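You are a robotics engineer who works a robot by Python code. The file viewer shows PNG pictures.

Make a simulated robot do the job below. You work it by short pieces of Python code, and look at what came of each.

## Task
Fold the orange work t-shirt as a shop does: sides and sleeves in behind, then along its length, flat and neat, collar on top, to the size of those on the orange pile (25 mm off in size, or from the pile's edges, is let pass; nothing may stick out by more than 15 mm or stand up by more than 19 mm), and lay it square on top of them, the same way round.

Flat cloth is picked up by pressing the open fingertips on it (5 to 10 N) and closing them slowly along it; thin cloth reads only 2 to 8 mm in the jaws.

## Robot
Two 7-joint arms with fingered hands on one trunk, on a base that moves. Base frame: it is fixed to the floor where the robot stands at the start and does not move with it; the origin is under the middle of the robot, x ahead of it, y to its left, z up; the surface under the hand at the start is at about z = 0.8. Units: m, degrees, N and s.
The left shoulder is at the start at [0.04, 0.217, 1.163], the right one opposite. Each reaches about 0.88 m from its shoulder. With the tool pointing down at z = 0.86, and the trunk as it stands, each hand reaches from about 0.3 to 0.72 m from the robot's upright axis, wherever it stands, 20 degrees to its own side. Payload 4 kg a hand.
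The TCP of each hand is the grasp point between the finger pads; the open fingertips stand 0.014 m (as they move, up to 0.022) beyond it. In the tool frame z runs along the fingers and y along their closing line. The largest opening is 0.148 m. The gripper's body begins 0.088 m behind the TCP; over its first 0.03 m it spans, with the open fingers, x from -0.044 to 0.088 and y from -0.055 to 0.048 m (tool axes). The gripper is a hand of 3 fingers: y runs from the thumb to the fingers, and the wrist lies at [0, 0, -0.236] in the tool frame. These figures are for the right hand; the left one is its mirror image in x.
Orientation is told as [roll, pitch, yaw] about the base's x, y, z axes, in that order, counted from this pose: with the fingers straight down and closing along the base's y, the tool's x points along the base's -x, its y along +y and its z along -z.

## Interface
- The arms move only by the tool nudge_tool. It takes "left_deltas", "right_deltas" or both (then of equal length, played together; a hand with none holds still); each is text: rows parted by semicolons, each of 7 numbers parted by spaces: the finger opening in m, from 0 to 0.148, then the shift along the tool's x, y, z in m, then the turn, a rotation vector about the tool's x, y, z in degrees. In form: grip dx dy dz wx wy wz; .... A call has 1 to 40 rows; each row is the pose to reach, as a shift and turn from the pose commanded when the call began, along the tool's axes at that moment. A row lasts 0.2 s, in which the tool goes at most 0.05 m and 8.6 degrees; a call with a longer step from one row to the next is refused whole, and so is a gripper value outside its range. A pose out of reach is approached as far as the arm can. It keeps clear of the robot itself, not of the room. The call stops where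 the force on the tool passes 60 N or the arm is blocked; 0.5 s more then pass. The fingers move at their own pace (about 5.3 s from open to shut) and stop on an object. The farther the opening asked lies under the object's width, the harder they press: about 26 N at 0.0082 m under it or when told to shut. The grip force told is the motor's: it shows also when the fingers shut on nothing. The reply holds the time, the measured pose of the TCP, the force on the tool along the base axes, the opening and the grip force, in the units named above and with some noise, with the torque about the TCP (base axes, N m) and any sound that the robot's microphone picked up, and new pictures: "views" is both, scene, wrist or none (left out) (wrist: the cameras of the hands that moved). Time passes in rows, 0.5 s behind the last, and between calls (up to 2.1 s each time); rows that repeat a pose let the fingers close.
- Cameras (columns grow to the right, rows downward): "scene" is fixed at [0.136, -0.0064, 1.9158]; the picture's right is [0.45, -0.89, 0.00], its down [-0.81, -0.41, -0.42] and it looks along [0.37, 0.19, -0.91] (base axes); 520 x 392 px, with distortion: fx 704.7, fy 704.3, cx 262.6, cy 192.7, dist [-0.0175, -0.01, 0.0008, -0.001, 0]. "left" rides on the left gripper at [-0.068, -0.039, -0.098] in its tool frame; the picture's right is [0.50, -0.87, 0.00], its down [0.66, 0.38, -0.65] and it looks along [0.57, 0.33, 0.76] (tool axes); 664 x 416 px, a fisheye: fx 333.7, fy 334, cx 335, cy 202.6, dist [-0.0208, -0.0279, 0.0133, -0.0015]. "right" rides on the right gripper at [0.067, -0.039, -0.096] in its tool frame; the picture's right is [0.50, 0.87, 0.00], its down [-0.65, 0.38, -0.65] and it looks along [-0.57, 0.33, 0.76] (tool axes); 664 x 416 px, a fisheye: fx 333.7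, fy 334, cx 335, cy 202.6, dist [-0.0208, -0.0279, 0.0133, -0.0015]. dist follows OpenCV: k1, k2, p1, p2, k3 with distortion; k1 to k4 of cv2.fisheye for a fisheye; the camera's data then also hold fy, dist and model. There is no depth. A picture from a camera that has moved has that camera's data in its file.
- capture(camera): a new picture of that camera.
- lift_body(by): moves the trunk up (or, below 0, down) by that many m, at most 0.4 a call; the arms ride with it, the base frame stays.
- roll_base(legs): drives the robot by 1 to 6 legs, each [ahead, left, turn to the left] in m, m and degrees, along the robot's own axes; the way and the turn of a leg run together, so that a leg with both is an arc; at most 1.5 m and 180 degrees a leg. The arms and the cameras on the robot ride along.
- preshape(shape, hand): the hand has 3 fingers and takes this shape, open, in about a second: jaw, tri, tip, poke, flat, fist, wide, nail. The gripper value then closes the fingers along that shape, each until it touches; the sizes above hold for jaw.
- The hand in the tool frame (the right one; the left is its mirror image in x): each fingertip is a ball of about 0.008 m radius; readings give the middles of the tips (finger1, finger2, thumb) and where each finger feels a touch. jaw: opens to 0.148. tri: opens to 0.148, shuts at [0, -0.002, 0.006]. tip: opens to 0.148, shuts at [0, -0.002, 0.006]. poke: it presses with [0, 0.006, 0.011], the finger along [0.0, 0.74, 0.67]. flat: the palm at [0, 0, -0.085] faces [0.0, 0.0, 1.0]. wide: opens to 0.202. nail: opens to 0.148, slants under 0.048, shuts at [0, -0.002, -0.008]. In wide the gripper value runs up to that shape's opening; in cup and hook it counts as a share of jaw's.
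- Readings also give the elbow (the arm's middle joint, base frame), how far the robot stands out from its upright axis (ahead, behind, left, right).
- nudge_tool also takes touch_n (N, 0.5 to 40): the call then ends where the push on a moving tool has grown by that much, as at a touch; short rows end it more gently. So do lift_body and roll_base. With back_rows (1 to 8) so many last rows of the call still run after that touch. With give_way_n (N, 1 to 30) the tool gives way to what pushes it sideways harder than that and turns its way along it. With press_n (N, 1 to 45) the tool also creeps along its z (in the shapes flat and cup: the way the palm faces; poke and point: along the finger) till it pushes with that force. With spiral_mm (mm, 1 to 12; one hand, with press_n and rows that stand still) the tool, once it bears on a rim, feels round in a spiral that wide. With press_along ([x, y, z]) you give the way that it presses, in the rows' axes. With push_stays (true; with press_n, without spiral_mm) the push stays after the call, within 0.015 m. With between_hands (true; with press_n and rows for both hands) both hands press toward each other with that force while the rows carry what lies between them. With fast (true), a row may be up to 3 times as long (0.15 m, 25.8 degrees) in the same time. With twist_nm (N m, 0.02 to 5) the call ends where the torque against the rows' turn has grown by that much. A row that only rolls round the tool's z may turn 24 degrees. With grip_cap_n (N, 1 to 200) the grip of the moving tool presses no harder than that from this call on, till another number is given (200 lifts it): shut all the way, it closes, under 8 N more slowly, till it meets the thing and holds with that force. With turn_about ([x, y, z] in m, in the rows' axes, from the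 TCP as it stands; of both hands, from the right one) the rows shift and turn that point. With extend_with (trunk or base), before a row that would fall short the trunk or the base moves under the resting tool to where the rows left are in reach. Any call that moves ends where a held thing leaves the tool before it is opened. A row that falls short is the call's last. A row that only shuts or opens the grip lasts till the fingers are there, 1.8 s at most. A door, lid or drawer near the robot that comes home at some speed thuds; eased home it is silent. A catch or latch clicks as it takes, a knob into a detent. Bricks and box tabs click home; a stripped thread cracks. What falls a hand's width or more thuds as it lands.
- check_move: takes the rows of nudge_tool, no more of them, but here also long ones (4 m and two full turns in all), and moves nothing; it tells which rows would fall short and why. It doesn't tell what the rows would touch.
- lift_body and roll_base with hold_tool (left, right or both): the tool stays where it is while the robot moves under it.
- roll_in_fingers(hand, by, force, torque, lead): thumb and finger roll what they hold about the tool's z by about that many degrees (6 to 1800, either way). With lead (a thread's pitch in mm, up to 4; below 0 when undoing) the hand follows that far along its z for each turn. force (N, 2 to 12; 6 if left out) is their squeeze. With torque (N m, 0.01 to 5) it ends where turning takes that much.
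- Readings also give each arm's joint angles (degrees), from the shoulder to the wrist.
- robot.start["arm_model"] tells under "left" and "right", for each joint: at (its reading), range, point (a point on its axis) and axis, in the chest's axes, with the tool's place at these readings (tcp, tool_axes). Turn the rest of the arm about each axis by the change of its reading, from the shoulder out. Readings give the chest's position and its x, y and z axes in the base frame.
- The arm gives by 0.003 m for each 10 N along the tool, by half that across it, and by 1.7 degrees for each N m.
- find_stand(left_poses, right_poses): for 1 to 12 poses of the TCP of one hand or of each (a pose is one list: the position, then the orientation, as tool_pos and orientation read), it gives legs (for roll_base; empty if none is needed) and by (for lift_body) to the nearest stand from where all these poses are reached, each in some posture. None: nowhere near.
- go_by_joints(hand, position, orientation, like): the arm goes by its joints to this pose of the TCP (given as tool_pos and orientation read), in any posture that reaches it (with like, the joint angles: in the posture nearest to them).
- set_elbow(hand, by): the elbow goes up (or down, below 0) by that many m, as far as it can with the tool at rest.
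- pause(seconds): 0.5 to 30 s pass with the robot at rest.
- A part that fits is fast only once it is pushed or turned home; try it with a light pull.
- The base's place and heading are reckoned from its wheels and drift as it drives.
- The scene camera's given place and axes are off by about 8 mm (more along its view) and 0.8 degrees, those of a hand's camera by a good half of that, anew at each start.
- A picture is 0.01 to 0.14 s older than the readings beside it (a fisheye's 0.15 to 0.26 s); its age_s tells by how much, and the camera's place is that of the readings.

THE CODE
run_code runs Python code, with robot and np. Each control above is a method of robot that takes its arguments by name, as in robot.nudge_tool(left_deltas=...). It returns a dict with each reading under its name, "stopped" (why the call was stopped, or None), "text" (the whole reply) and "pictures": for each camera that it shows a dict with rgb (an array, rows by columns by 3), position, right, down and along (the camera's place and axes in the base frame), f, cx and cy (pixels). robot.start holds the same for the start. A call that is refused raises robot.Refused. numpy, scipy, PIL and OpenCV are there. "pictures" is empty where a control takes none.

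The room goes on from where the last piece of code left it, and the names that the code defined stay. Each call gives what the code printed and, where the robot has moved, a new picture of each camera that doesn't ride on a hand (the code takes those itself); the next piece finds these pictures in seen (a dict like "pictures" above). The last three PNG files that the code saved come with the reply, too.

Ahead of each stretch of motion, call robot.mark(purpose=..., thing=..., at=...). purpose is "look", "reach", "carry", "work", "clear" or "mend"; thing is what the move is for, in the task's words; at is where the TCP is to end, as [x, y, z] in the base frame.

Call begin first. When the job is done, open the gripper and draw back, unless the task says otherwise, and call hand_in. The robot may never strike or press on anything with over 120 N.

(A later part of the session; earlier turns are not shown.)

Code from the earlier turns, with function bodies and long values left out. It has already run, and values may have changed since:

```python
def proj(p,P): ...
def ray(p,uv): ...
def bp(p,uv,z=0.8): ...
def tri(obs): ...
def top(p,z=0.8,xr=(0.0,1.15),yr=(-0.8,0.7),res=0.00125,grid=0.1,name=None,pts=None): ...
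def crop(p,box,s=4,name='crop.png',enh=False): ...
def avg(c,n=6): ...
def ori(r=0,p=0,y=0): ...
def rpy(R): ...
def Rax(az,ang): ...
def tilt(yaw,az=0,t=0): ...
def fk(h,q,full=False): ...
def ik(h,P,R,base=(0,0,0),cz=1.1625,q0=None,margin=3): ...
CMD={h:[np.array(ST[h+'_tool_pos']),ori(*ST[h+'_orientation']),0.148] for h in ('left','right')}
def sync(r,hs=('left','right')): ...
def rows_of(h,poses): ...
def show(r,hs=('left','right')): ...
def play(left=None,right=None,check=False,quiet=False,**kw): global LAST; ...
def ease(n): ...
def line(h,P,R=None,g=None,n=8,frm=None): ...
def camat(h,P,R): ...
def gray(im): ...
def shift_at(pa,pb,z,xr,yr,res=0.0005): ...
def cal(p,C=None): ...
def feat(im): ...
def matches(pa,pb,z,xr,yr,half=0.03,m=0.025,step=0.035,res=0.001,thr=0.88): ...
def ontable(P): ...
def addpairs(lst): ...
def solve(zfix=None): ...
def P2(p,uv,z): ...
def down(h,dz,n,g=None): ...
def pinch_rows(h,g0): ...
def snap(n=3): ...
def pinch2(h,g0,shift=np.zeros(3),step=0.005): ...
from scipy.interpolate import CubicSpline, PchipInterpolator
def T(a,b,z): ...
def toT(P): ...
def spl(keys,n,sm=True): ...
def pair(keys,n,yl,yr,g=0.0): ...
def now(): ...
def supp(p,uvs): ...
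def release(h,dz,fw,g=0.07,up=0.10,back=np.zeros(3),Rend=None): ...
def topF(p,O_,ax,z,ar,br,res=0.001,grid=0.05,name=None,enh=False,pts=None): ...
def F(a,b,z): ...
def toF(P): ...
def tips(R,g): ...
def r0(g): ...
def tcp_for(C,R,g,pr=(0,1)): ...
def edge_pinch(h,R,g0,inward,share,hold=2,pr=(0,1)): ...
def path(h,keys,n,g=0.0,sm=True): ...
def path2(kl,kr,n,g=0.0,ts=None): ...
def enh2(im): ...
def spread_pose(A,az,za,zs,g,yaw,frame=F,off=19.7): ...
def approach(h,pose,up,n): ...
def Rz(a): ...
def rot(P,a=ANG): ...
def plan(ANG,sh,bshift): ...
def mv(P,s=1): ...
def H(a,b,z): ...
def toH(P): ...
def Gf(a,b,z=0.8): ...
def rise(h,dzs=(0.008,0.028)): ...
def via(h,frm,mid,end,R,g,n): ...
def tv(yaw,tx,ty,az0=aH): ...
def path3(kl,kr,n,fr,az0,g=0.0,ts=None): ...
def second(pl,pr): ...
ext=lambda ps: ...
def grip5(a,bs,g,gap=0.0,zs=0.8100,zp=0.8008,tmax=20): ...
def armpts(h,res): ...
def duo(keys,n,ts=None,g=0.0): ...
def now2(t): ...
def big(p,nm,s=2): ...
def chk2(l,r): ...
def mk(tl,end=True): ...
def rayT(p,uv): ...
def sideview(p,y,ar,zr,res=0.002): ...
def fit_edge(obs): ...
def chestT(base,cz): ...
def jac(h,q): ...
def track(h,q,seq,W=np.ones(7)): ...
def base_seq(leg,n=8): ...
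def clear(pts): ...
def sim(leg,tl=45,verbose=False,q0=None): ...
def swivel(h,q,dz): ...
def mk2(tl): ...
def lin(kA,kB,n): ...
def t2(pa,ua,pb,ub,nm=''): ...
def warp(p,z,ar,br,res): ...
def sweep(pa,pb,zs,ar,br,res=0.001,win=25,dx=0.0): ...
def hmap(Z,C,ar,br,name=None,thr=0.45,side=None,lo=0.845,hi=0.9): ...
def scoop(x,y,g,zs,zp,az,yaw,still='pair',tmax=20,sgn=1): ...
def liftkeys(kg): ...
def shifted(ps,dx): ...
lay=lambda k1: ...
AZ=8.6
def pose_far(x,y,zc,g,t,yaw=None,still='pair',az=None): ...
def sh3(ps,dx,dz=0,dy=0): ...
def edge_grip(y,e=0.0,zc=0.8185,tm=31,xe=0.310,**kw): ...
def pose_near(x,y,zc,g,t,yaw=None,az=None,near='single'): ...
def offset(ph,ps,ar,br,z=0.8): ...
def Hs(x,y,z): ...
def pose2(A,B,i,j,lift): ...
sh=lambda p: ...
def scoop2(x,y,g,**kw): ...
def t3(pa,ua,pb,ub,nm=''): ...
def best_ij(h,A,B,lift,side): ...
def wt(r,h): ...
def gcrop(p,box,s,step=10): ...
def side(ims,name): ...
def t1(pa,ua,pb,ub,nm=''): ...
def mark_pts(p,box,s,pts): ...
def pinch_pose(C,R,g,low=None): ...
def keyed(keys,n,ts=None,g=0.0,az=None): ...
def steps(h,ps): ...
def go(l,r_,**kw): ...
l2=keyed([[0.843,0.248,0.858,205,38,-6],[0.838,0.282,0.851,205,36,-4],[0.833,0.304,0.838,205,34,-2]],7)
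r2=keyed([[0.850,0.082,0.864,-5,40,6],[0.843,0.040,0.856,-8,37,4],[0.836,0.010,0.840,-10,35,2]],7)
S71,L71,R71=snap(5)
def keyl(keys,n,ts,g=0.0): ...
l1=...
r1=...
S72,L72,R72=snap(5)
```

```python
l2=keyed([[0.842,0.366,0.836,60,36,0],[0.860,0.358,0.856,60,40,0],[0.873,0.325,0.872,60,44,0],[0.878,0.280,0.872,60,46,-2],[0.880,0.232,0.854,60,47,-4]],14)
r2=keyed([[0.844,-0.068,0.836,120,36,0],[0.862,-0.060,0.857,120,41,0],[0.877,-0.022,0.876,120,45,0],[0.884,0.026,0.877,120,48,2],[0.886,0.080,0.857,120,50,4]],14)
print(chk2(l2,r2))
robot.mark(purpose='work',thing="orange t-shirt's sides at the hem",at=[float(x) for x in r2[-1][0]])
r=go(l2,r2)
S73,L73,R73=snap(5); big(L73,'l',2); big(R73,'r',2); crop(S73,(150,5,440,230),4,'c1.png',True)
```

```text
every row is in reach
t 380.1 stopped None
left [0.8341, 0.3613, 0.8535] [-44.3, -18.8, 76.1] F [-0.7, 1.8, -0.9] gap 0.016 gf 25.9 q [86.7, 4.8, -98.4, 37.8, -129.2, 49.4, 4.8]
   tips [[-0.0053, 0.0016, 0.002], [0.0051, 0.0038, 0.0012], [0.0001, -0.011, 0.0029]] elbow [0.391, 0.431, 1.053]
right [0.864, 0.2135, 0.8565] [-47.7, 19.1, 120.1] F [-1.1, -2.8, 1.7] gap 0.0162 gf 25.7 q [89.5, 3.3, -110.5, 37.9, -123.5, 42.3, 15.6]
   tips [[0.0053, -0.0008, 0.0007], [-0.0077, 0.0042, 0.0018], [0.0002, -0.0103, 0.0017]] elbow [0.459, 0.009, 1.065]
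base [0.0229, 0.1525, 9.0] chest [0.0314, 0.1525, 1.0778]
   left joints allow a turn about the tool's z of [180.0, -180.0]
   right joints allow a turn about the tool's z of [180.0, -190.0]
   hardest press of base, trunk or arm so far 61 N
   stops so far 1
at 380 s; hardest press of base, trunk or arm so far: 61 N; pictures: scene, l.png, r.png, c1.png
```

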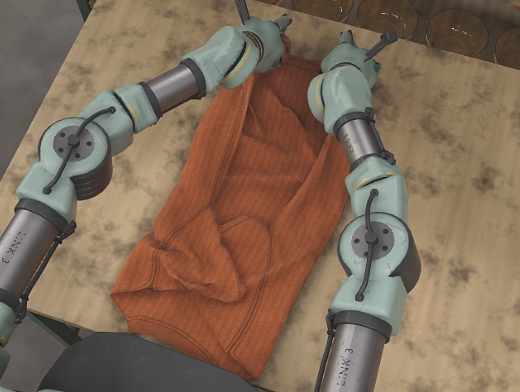

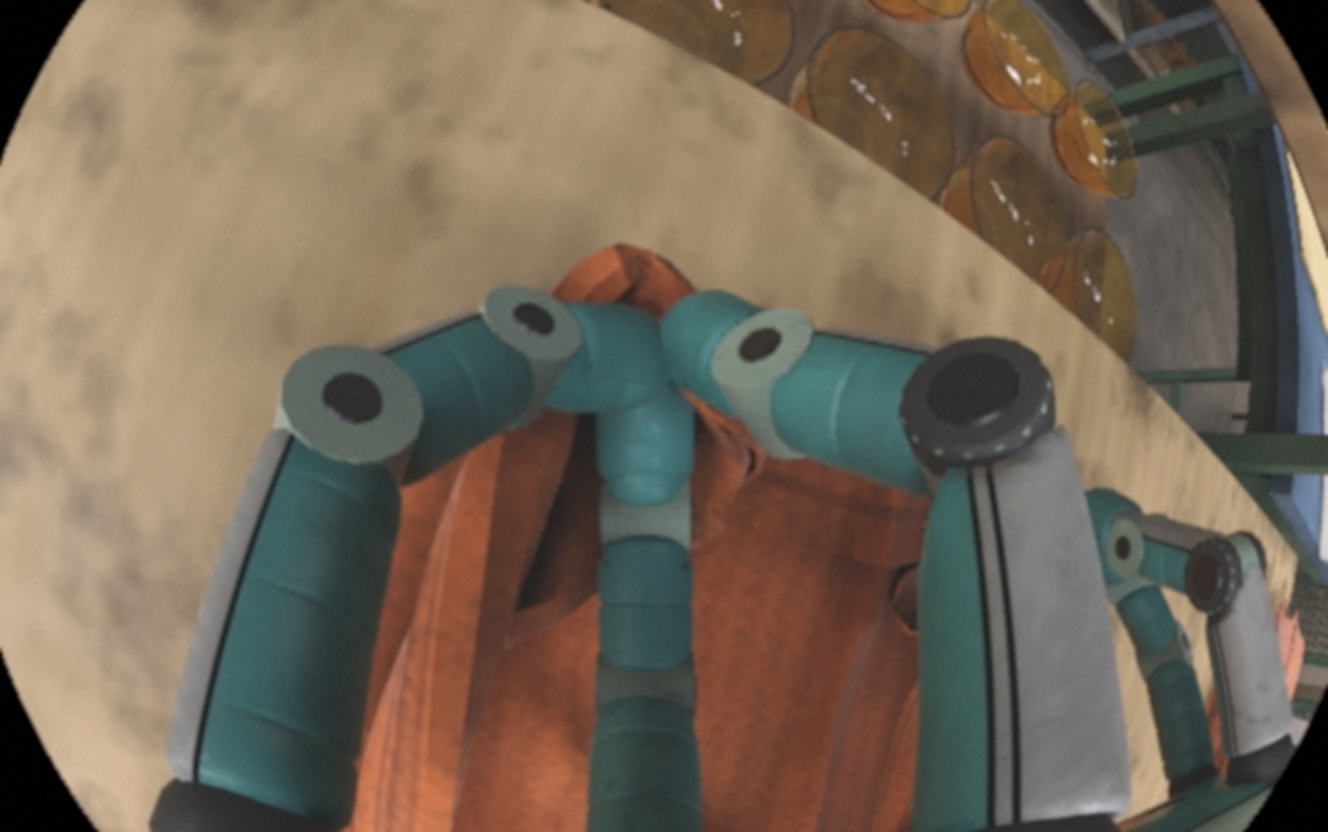

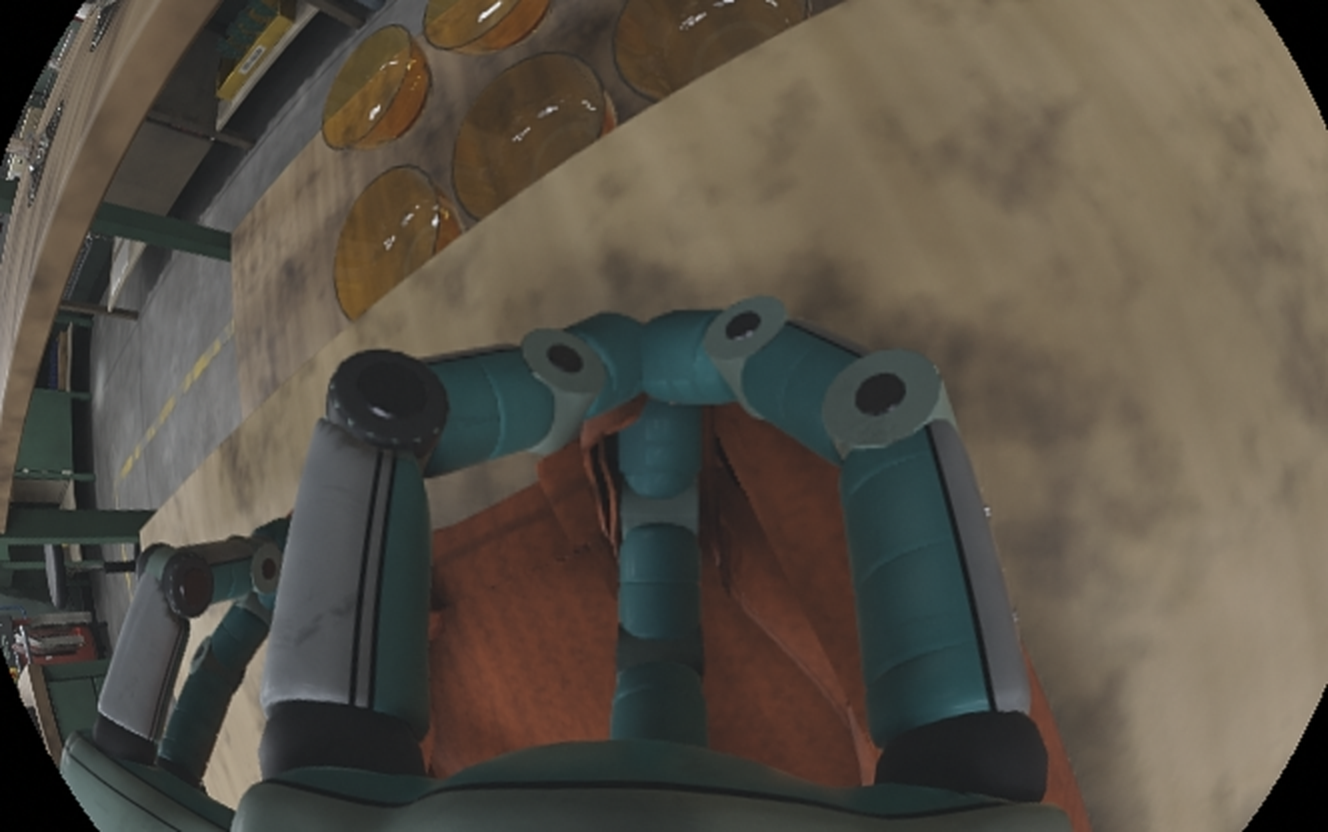

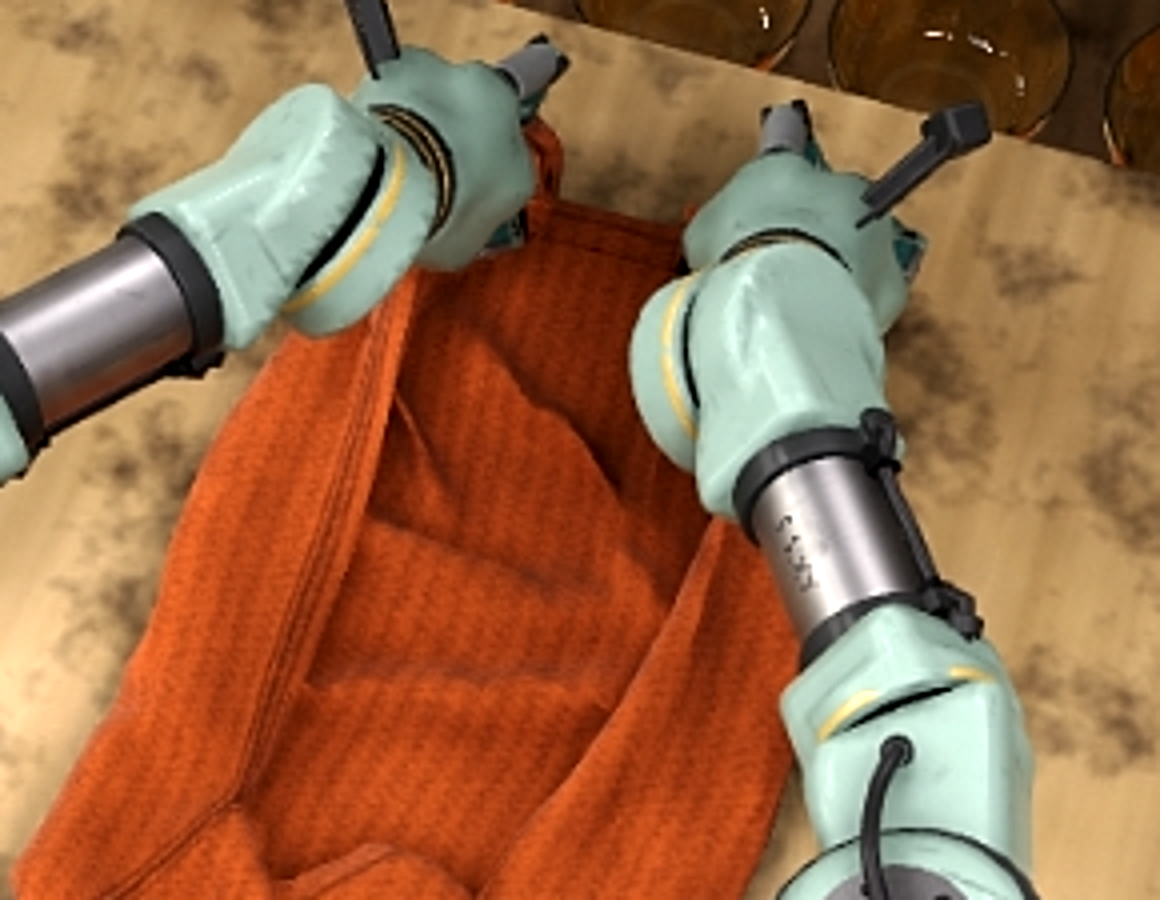

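```python
S73,L73,R73=snap(8)
print('cams',[toT(cal(p)['position']).round(3) for p in (L73,R73)])
a=topF(L73,(0,0),8.7,0.808,(0.70,0.96),(0.0,0.35),0.0005,0.05,enh=True); b=topF(R73,(0,0),8.7,0.808,(0.70,0.96),(-0.03,0.32),0.0005,0.05,enh=True); side([a,b],'tt.png')
def SB(S,dy=0.02): q=dict(S); q['position']=S['position']+T(-0.003,dy,0); return q
topF(SB(S73),(0,0),8.7,0.81,(0.28,0.96),(-0.1,0.42),0.0008,0.05,enh=True,name='ts.png')
side([gcrop(L73,(160,110,480,416),2),gcrop(R73,(200,160,550,416),2)],'c1.png')
```

```text
cams [array([0.86 , 0.272, 0.959]), array([0.855, 0.024, 0.976])]
at 380 s; hardest press of base, trunk or arm so far: 61 N; pictures: tt.png, ts.png, c1.png
```

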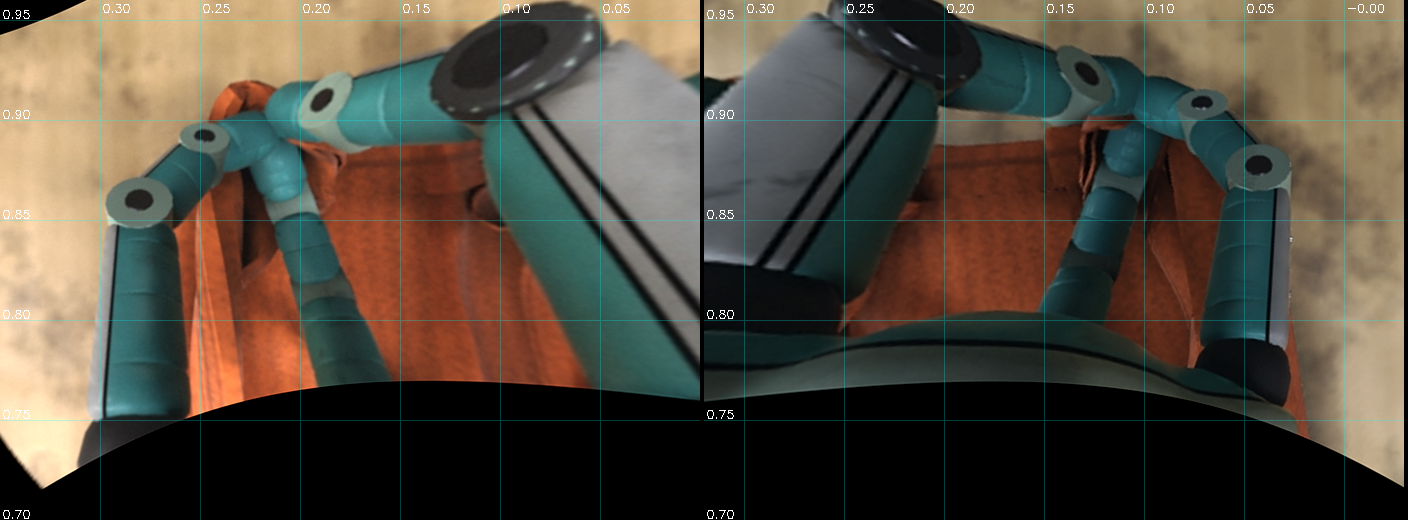

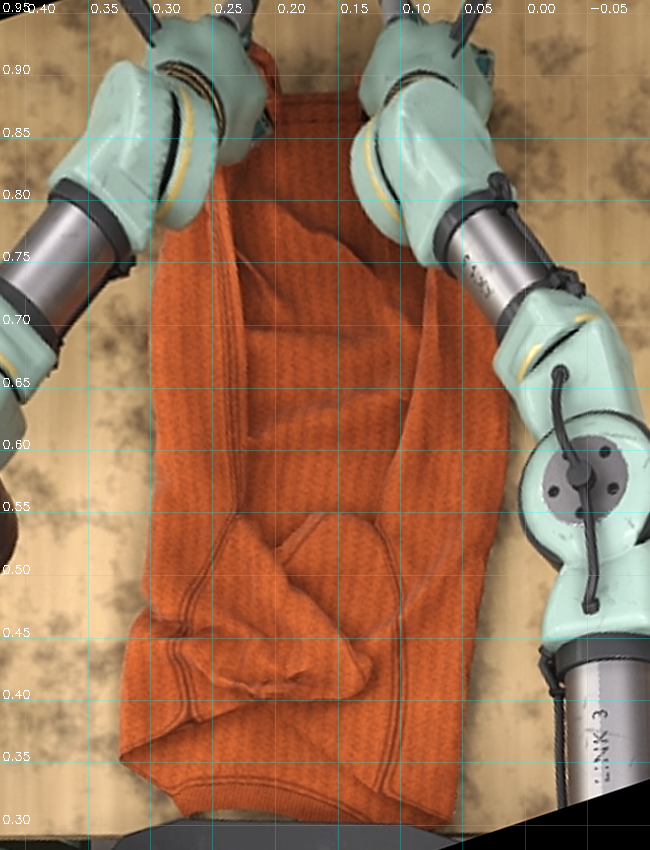

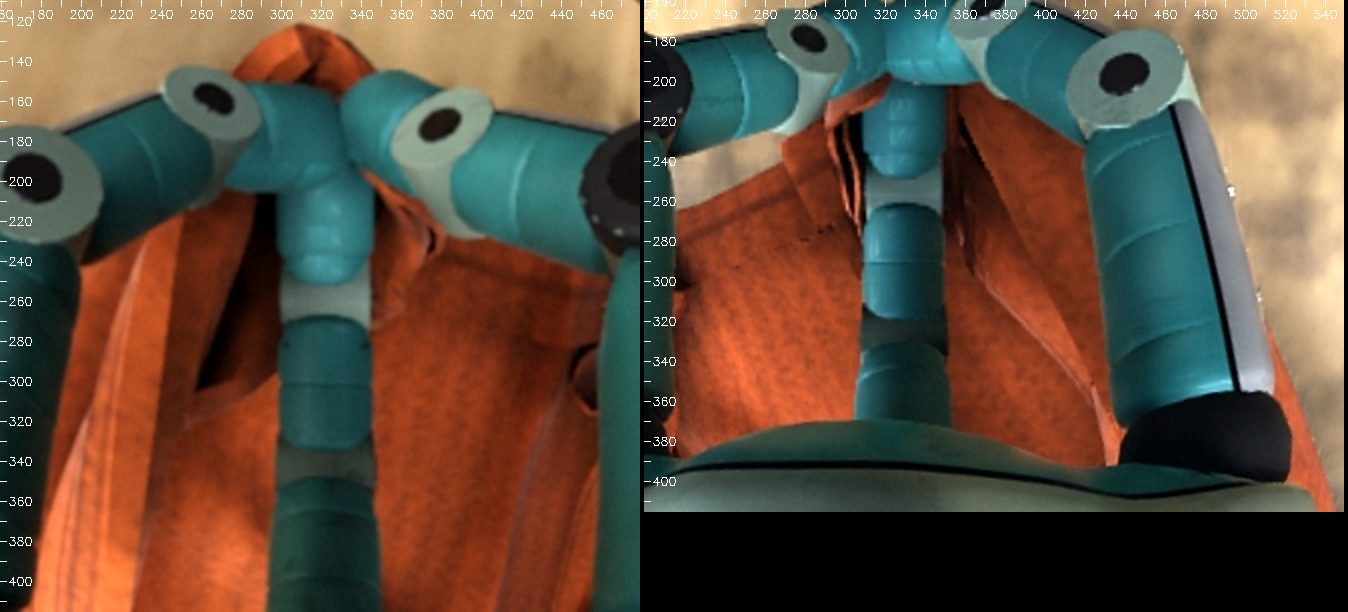

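```python
sq={}
for h,yw,P in (('left',60,T(0.77,0.27,0.935)),('right',120,T(0.77,0.04,0.935))):
    P0,R0_,_=CMD[h]
    op=[(P0+[0,0,0.0008*k],R0_,g) for k,g in enumerate((0.020,0.026,0.032,0.038,0.044,0.044))]
    R1=tv(AZ+(90 if h=='left' else 90),20,0,AZ)
    sq[h]=op+via(h,op[-1],op[-1][0]+T(-0.018,0.006 if h=='left' else -0.006,0.05),P,R1,0.055,11)
robot.mark(purpose='clear',thing="orange t-shirt's hem corners",at=[float(x) for x in sq['right'][-1][0]])
r=go(sq['left'],sq['right'],quiet=True)
S74,L74,R74=snap(8); big(L74,'l',2); big(R74,'r',2)
a=topF(L74,(0,0),8.7,0.81,(0.62,0.96),(-0.02,0.35),0.0005,0.05,enh=True); b=topF(R74,(0,0),8.7,0.81,(0.62,0.96),(-0.03,0.34),0.0005,0.05,enh=True); side([a,b],'tt.png')
```

```text
at 386 s; hardest press of base, trunk or arm so far: 61 N; pictures: scene, l.png, r.png, tt.png
```

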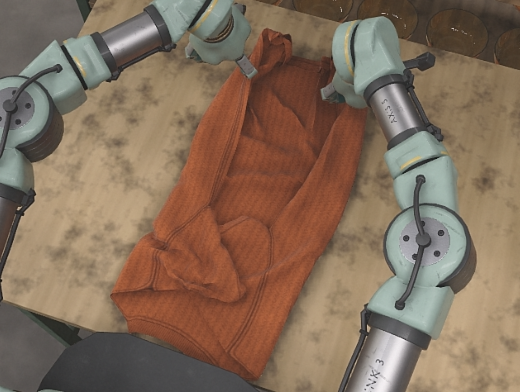

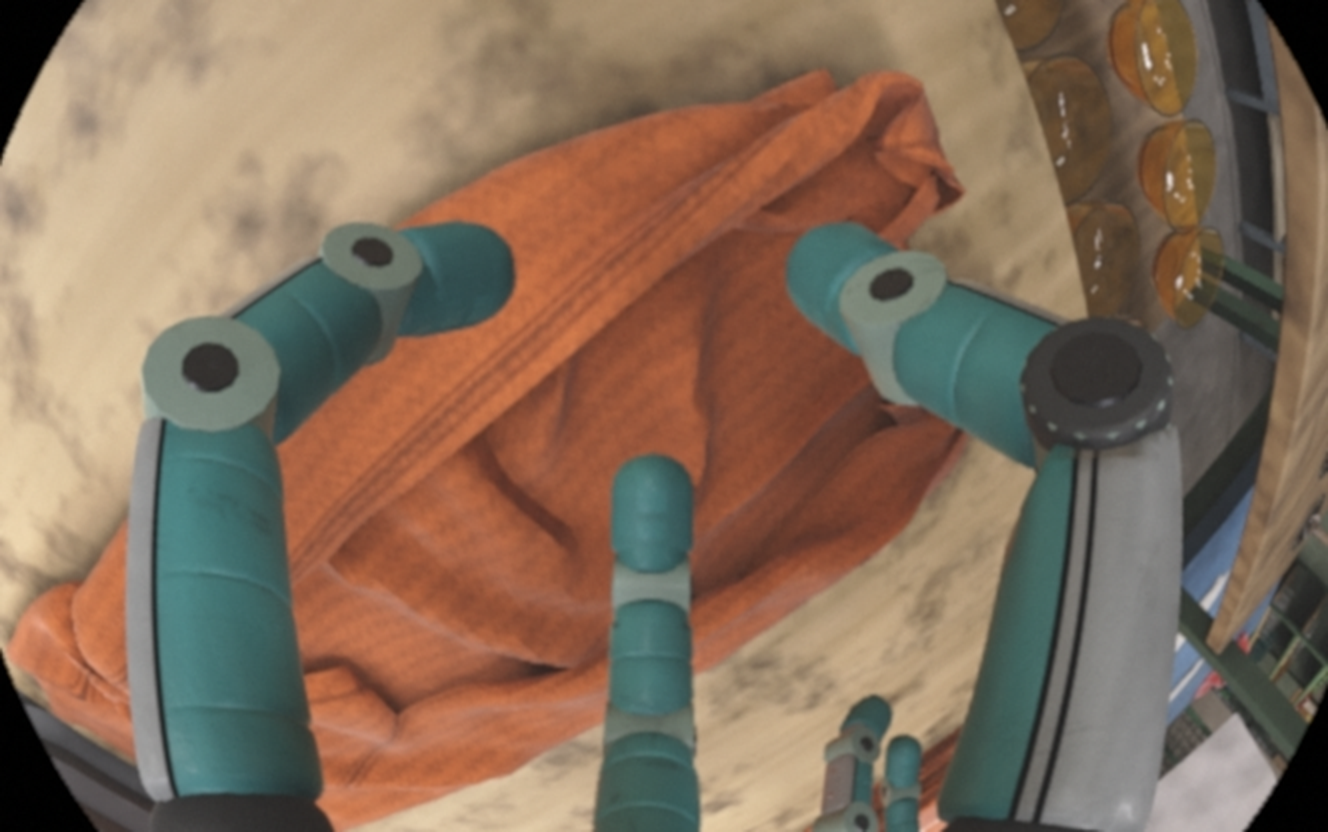

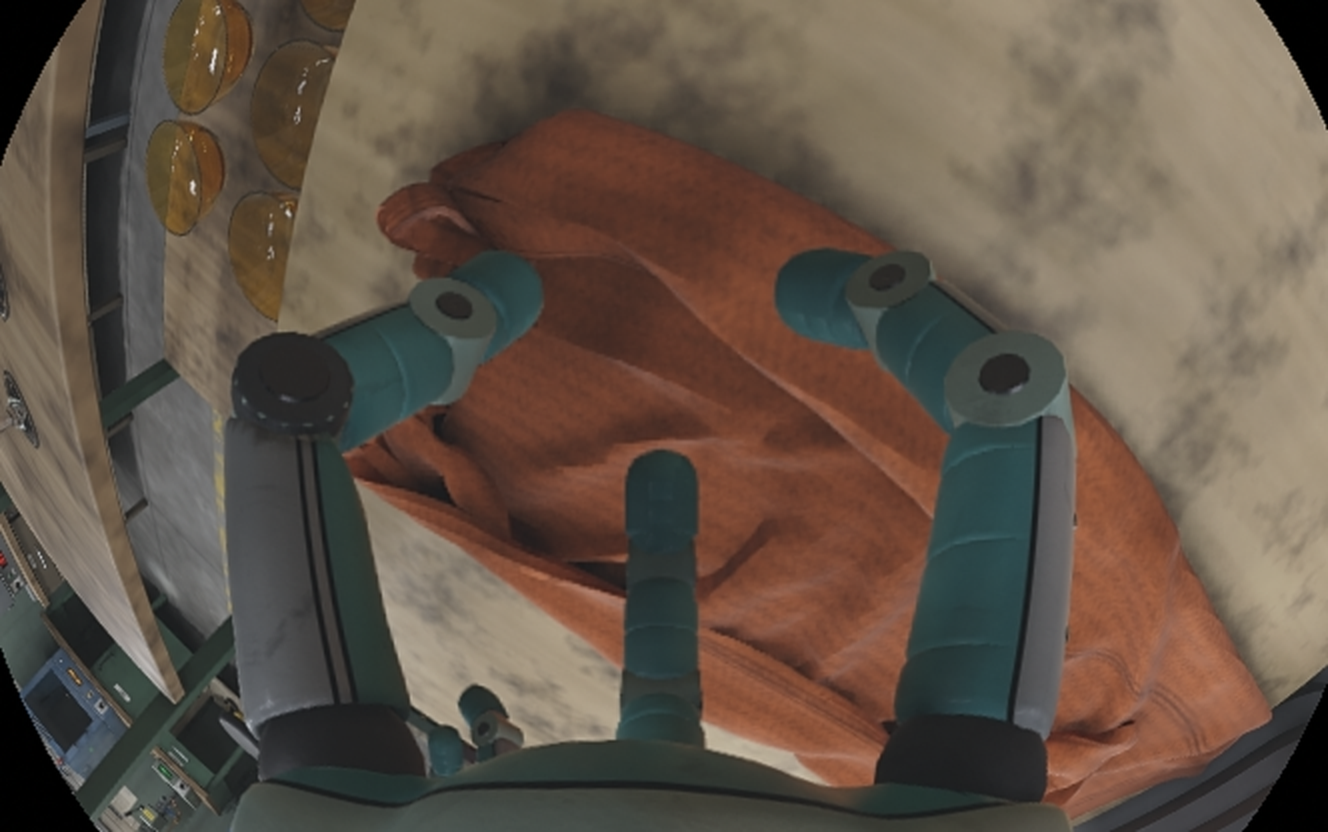

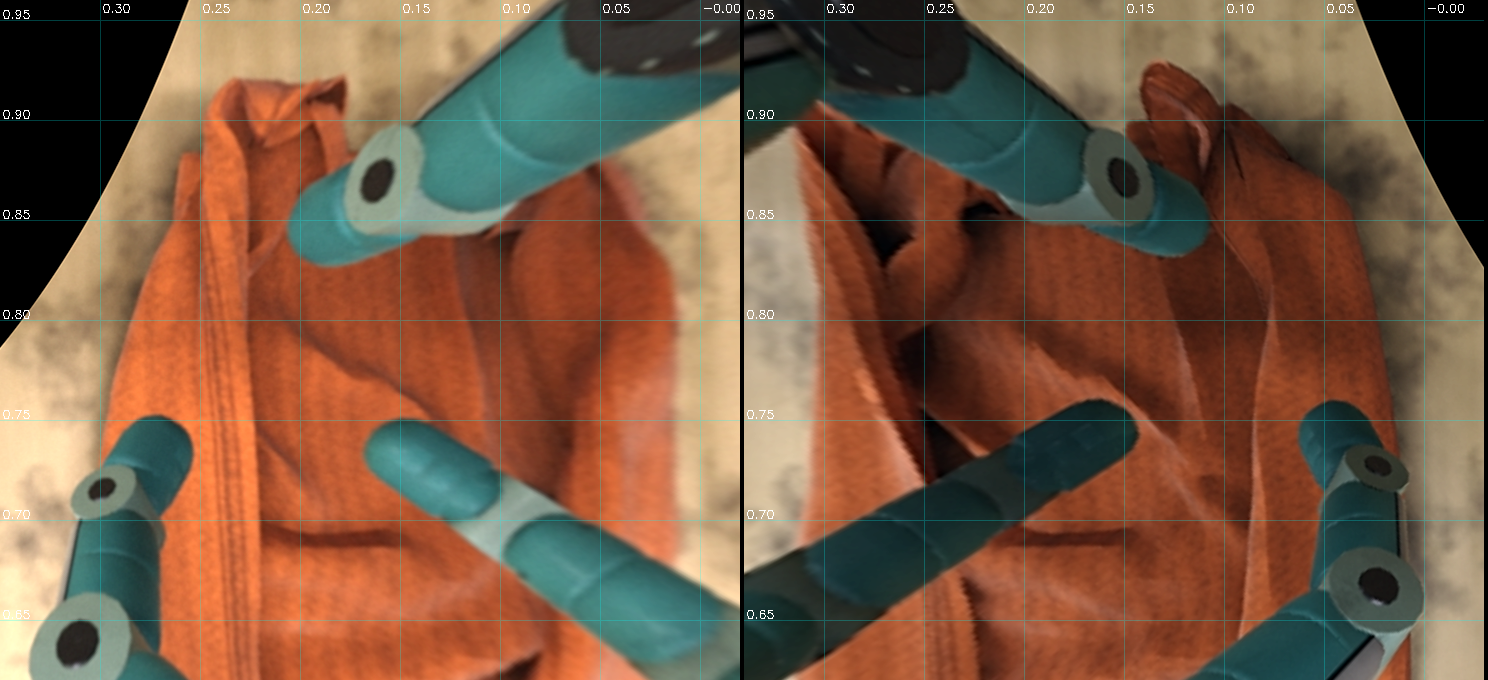

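```python
sq={}; dr={}
for h,y in (('left',0.257),('right',0.055)):
    p0=pose_near(0.745,y,0.8145,0.04,20,yaw=AZ+90,near='pair')
    sq[h]=via(h,CMD[h],p0[0]+T(0,0,0.05),p0[0],p0[1],0.04,9)
    dr[h]=[p0]*3+[pose_near(0.745-0.12*s,y,0.8145,0.04,20-6*s,yaw=AZ+90,near='pair') for s in ease(11)]
robot.mark(purpose='reach',thing="orange t-shirt's hem half",at=[float(x) for x in sq['right'][-1][0]])
r=go(sq['left'],sq['right'],quiet=True); print(r['left_ft_force'],r['right_ft_force'])
robot.mark(purpose='work',thing="orange t-shirt's hem half",at=[float(x) for x in dr['right'][-1][0]])
r=go(dr['left'],dr['right'],press_n=3,quiet=True); print(r['left_ft_force'],r['right_ft_force'],wt(r,'left'),wt(r,'right'))
S75,L75,R75=snap(6)
sq={}
for h,y,yw in (('left',0.255,90),('right',0.075,90)):
    up=rise(h,(0.008,0.03)); sq[h]=up+via(h,up[-1],T(0.68,y,0.90),T(0.735,y,0.91),tv(AZ+yw,15,0,AZ),0.06,8)
robot.mark(purpose='reach',thing="orange t-shirt's hem corners",at=[float(x) for x in sq['right'][-1][0]])
r=go(sq['left'],sq['right'],quiet=True)
S76,L76,R76=snap(8); big(L76,'l',2); big(R76,'r',2)
a=topF(L76,(0,0),8.7,0.815,(0.55,0.86),(-0.02,0.35),0.0005,0.05,enh=True); b=topF(R76,(0,0),8.7,0.815,(0.55,0.86),(-0.03,0.34),0.0005,0.05,enh=True); side([a,b],'tt.png')
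```

```text
[0.3, 0.7, 1.5] [-0.3, -0.7, 2.0]
[4.7, 1.7, 15.6] [4.7, 0.3, 15.8] [array([0.6323, 0.2327, 0.8117]), array([0.6292, 0.2799, 0.8113]), array([0.671 , 0.2557, 0.8228])] [array([0.6319, 0.0322, 0.8115]), array([0.631 , 0.0795, 0.8115]), array([0.6723, 0.0568, 0.8219])]
at 395 s; hardest press of base, trunk or arm so far: 61 N; pictures: scene, l.png, r.png, tt.png
```

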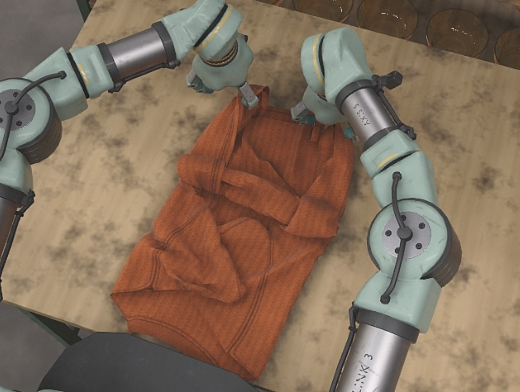

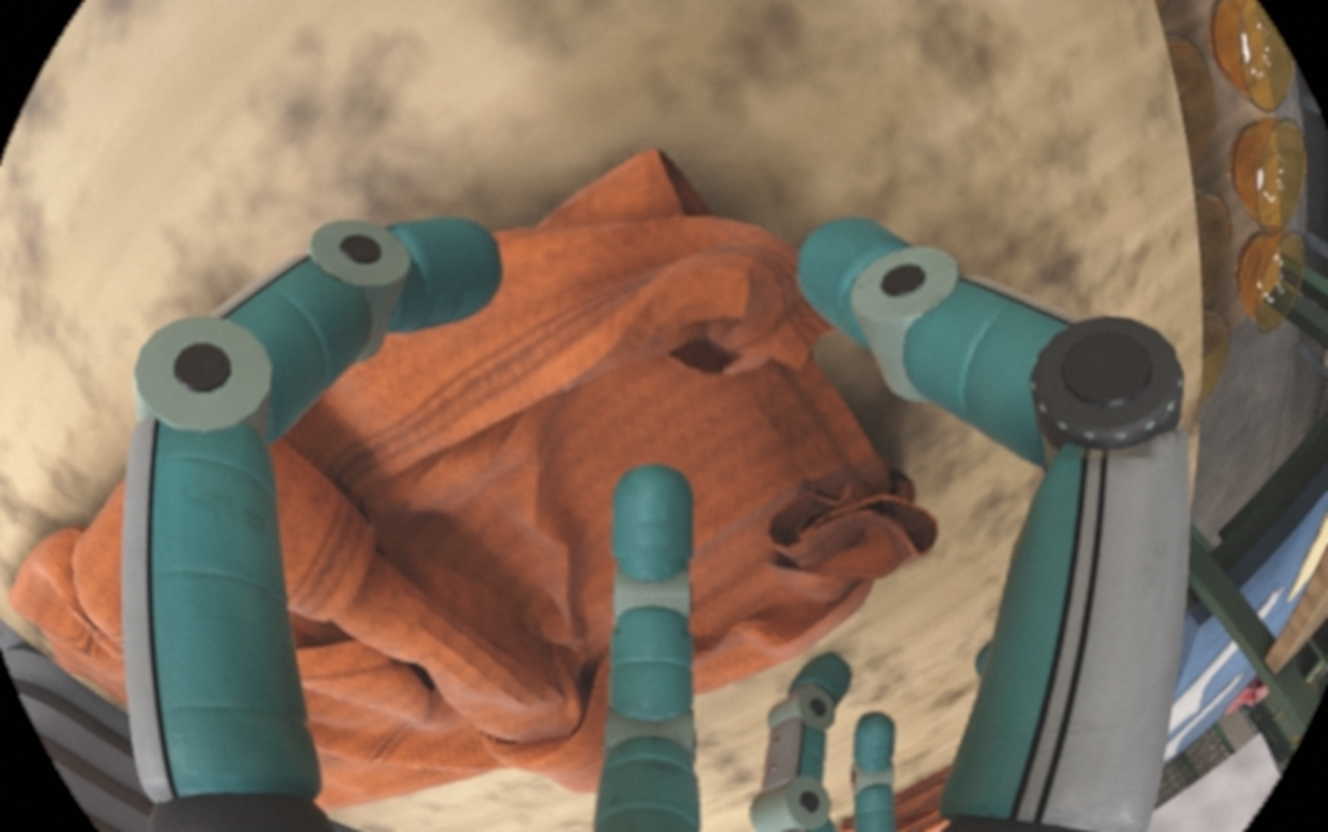

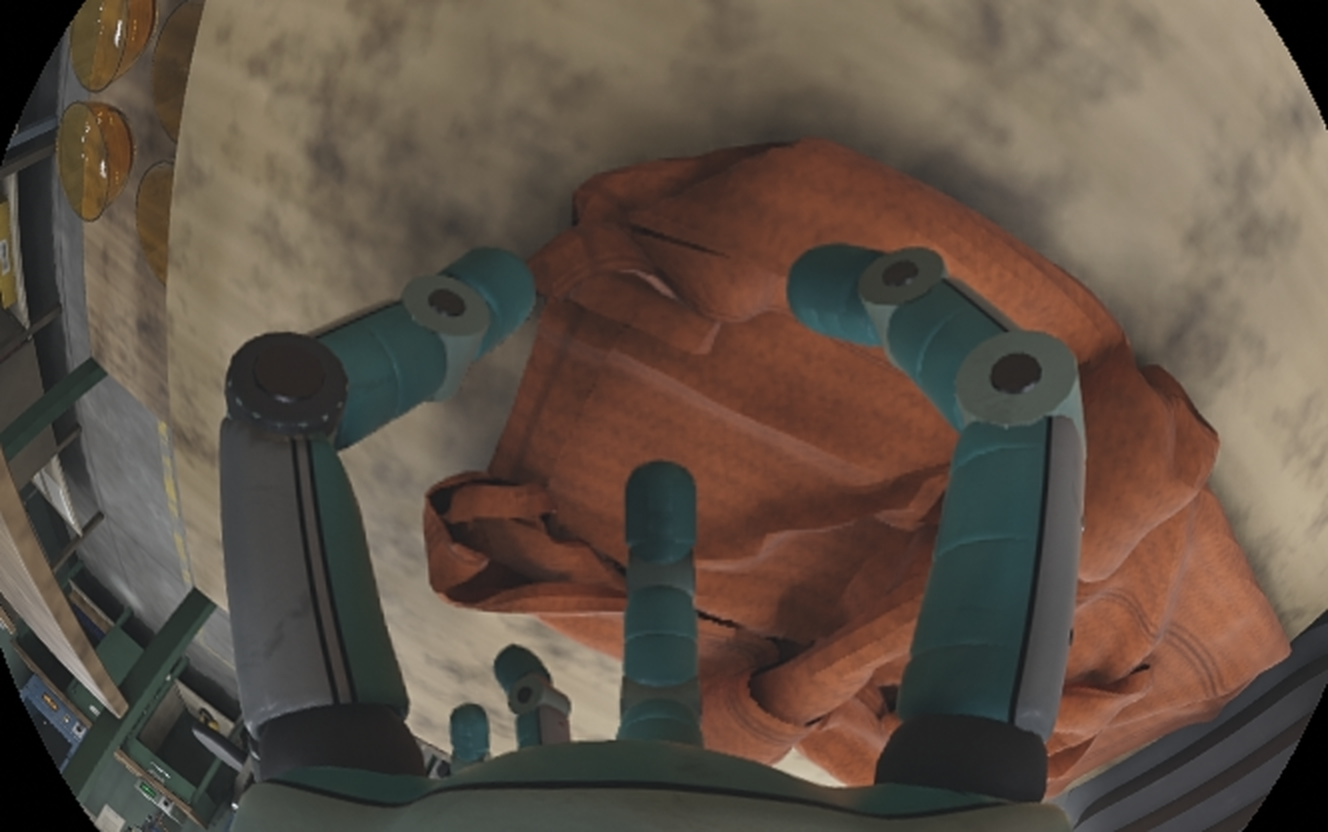

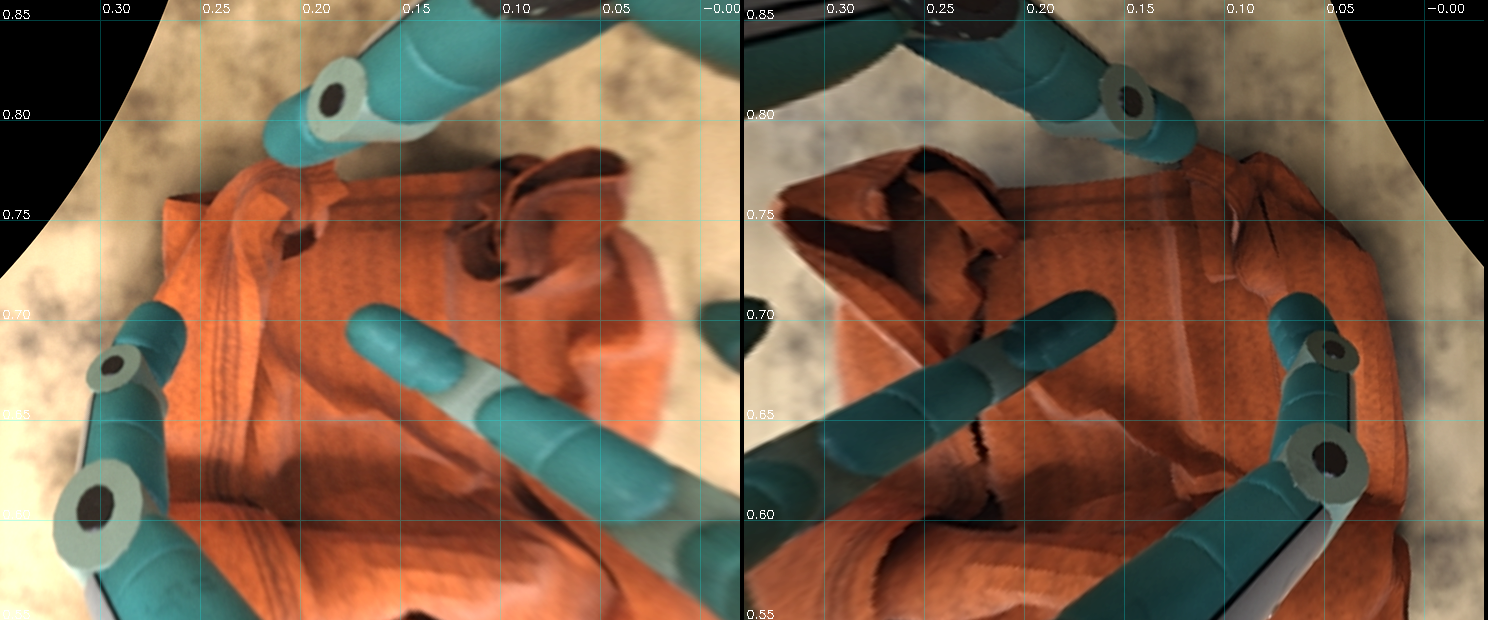

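```python
S76,L76,R76=snap(12)
side([gcrop(L76,(255,65,425,215),5),gcrop(R76,(200,220,330,330),6)],'c1.png')
side([gcrop(R76,(255,65,405,195),6),gcrop(L76,(365,220,480,330),6)],'c2.png')
side([gcrop(L75,(100,0,600,330),2)],'c3.png')
print('cams',[toT(cal(p)['position']).round(3) for p in (L76,R76,L75,R75)])
```

```text
cams [array([0.751, 0.318, 0.995]), array([ 0.748, -0.003,  1.011]), array([0.658, 0.32 , 0.917]), array([ 0.654, -0.023,  0.931])]
at 395 s; hardest press of base, trunk or arm so far: 61 N; pictures: c1.png, c2.png, c3.png
```

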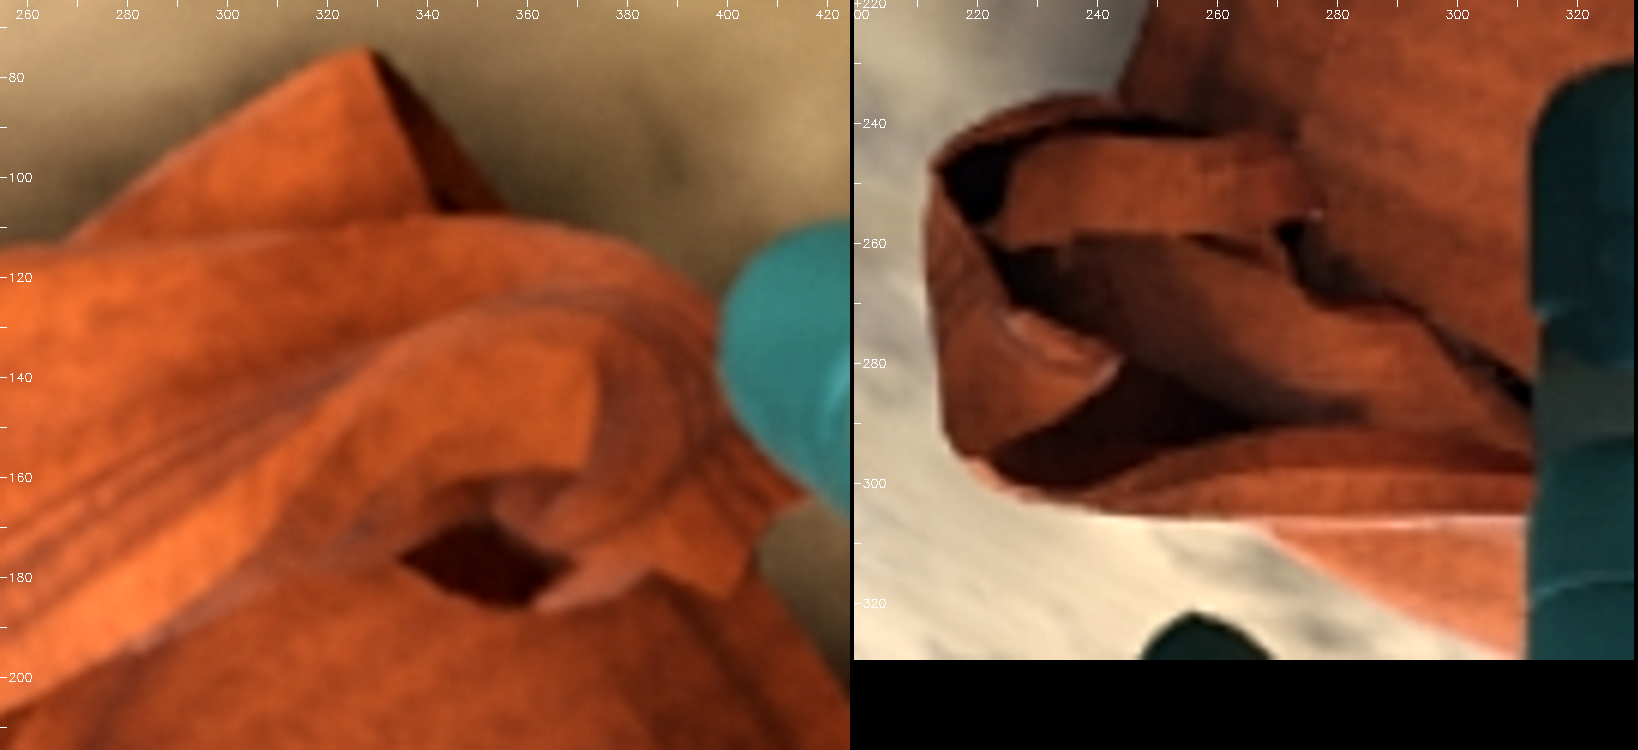

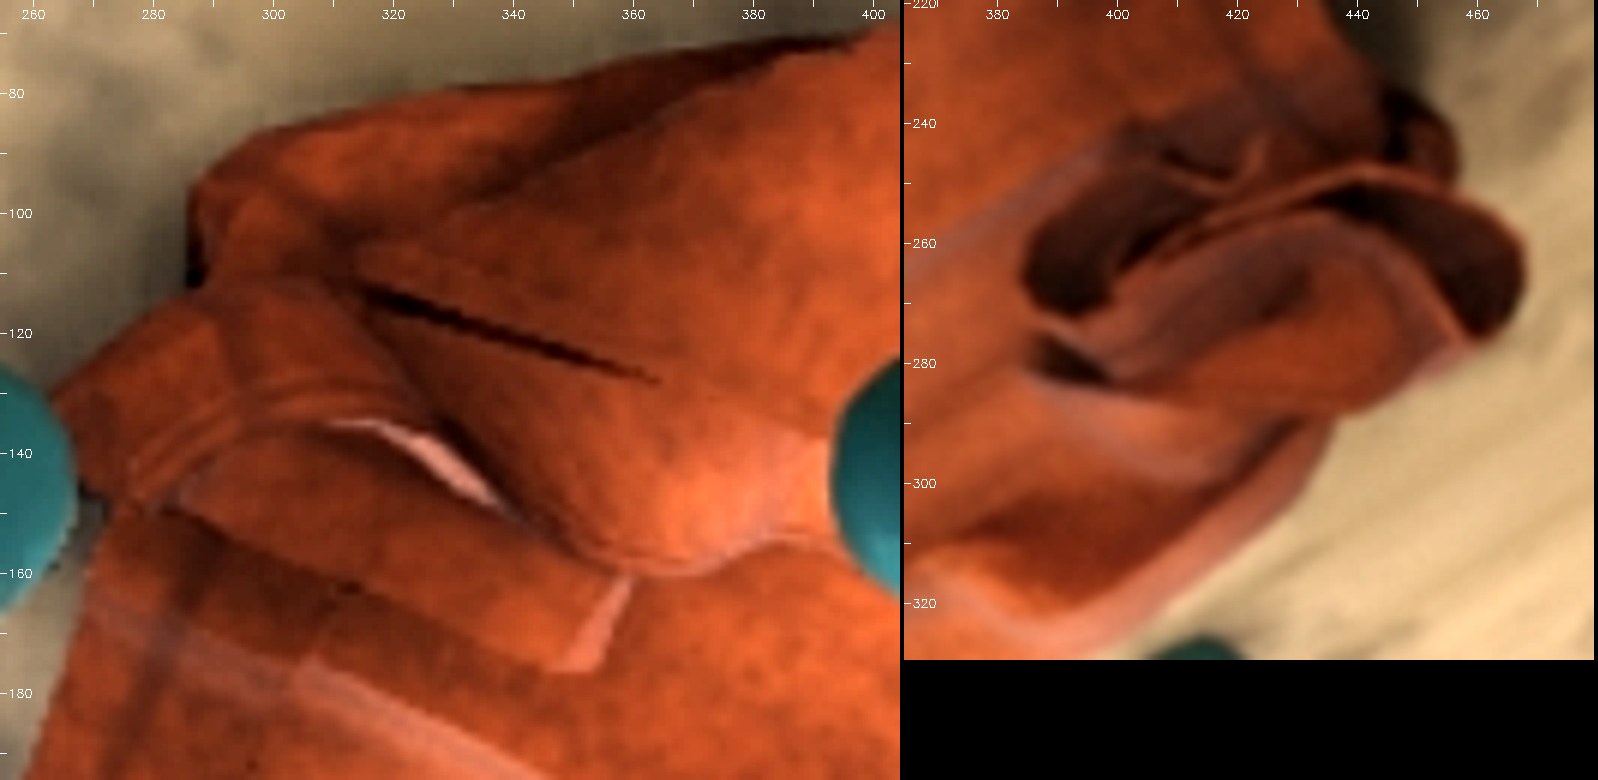

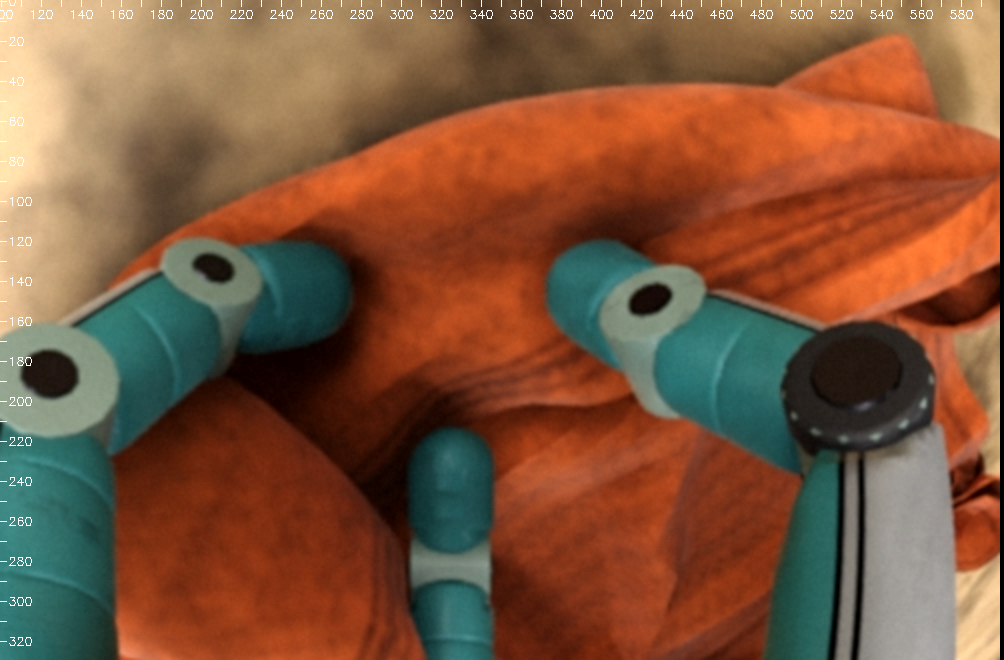

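```python
t1(L76,(373,133),R76,(222,300),'L top'); t1(L76,(458,277),R76,(277,148),'R corner'); t1(L76,(435,288),R76,(322,133),'R seam')
RL=tv(AZ+90,14,-13,AZ); RR=tv(AZ+90,16,13,AZ)
CL=T(0.754,0.242,0.844); CR=T(0.758,0.089,0.8355)
pl=pinch_pose(CL,RL,0.04); pr=pinch_pose(CR,RR,0.04)
print([toT(pl[0]+t).round(3) for t in tips(RL,0.04)],[toT(pr[0]+t).round(3) for t in tips(RR,0.04)])
ll=via('left',CMD['left'],pl[0]+T(-0.003,0.004,0.03),pl[0],RL,0.04,8); rr=via('right',CMD['right'],pr[0]+T(-0.003,-0.004,0.035),pr[0],RR,0.04,8)
robot.mark(purpose='reach',thing="orange t-shirt's hem corners",at=[float(x) for x in pr[0]])
r=go(ll,rr,quiet=True); print(wt(r,'left'),wt(r,'right'),r['left_ft_force'],r['right_ft_force'])
S77,L77,R77=snap(5); side([gcrop(L77,(170,20,500,290),3)],'c1.png'); side([gcrop(R77,(170,20,500,290),3)],'c2.png')
```

```text
L top [0.7573 0.2462 0.8627] [[-7.6, 4.6], [-4.2, -2.2]]
R corner [0.7679 0.0963 0.8521] [[0.9, -0.4], [1.1, 0.6]]
R seam [0.7495 0.0802 0.8388] [[2.4, -1.4], [3.3, 2.2]]
[array([0.74 , 0.218, 0.846]), array([0.741, 0.266, 0.835]), array([0.782, 0.243, 0.851])] [array([0.745, 0.066, 0.826]), array([0.744, 0.113, 0.837]), array([0.785, 0.088, 0.843])]
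[array([0.7406, 0.2184, 0.8457]), array([0.7422, 0.2654, 0.8353]), array([0.782 , 0.2431, 0.8508])] [array([0.7458, 0.0649, 0.8265]), array([0.7449, 0.1115, 0.837 ]), array([0.7859, 0.087 , 0.8436])] [-0.6, 0.6, -0.5] [-0.4, 0.4, 0.7]
at 398 s; hardest press of base, trunk or arm so far: 61 N; pictures: scene, c1.png, c2.png
```

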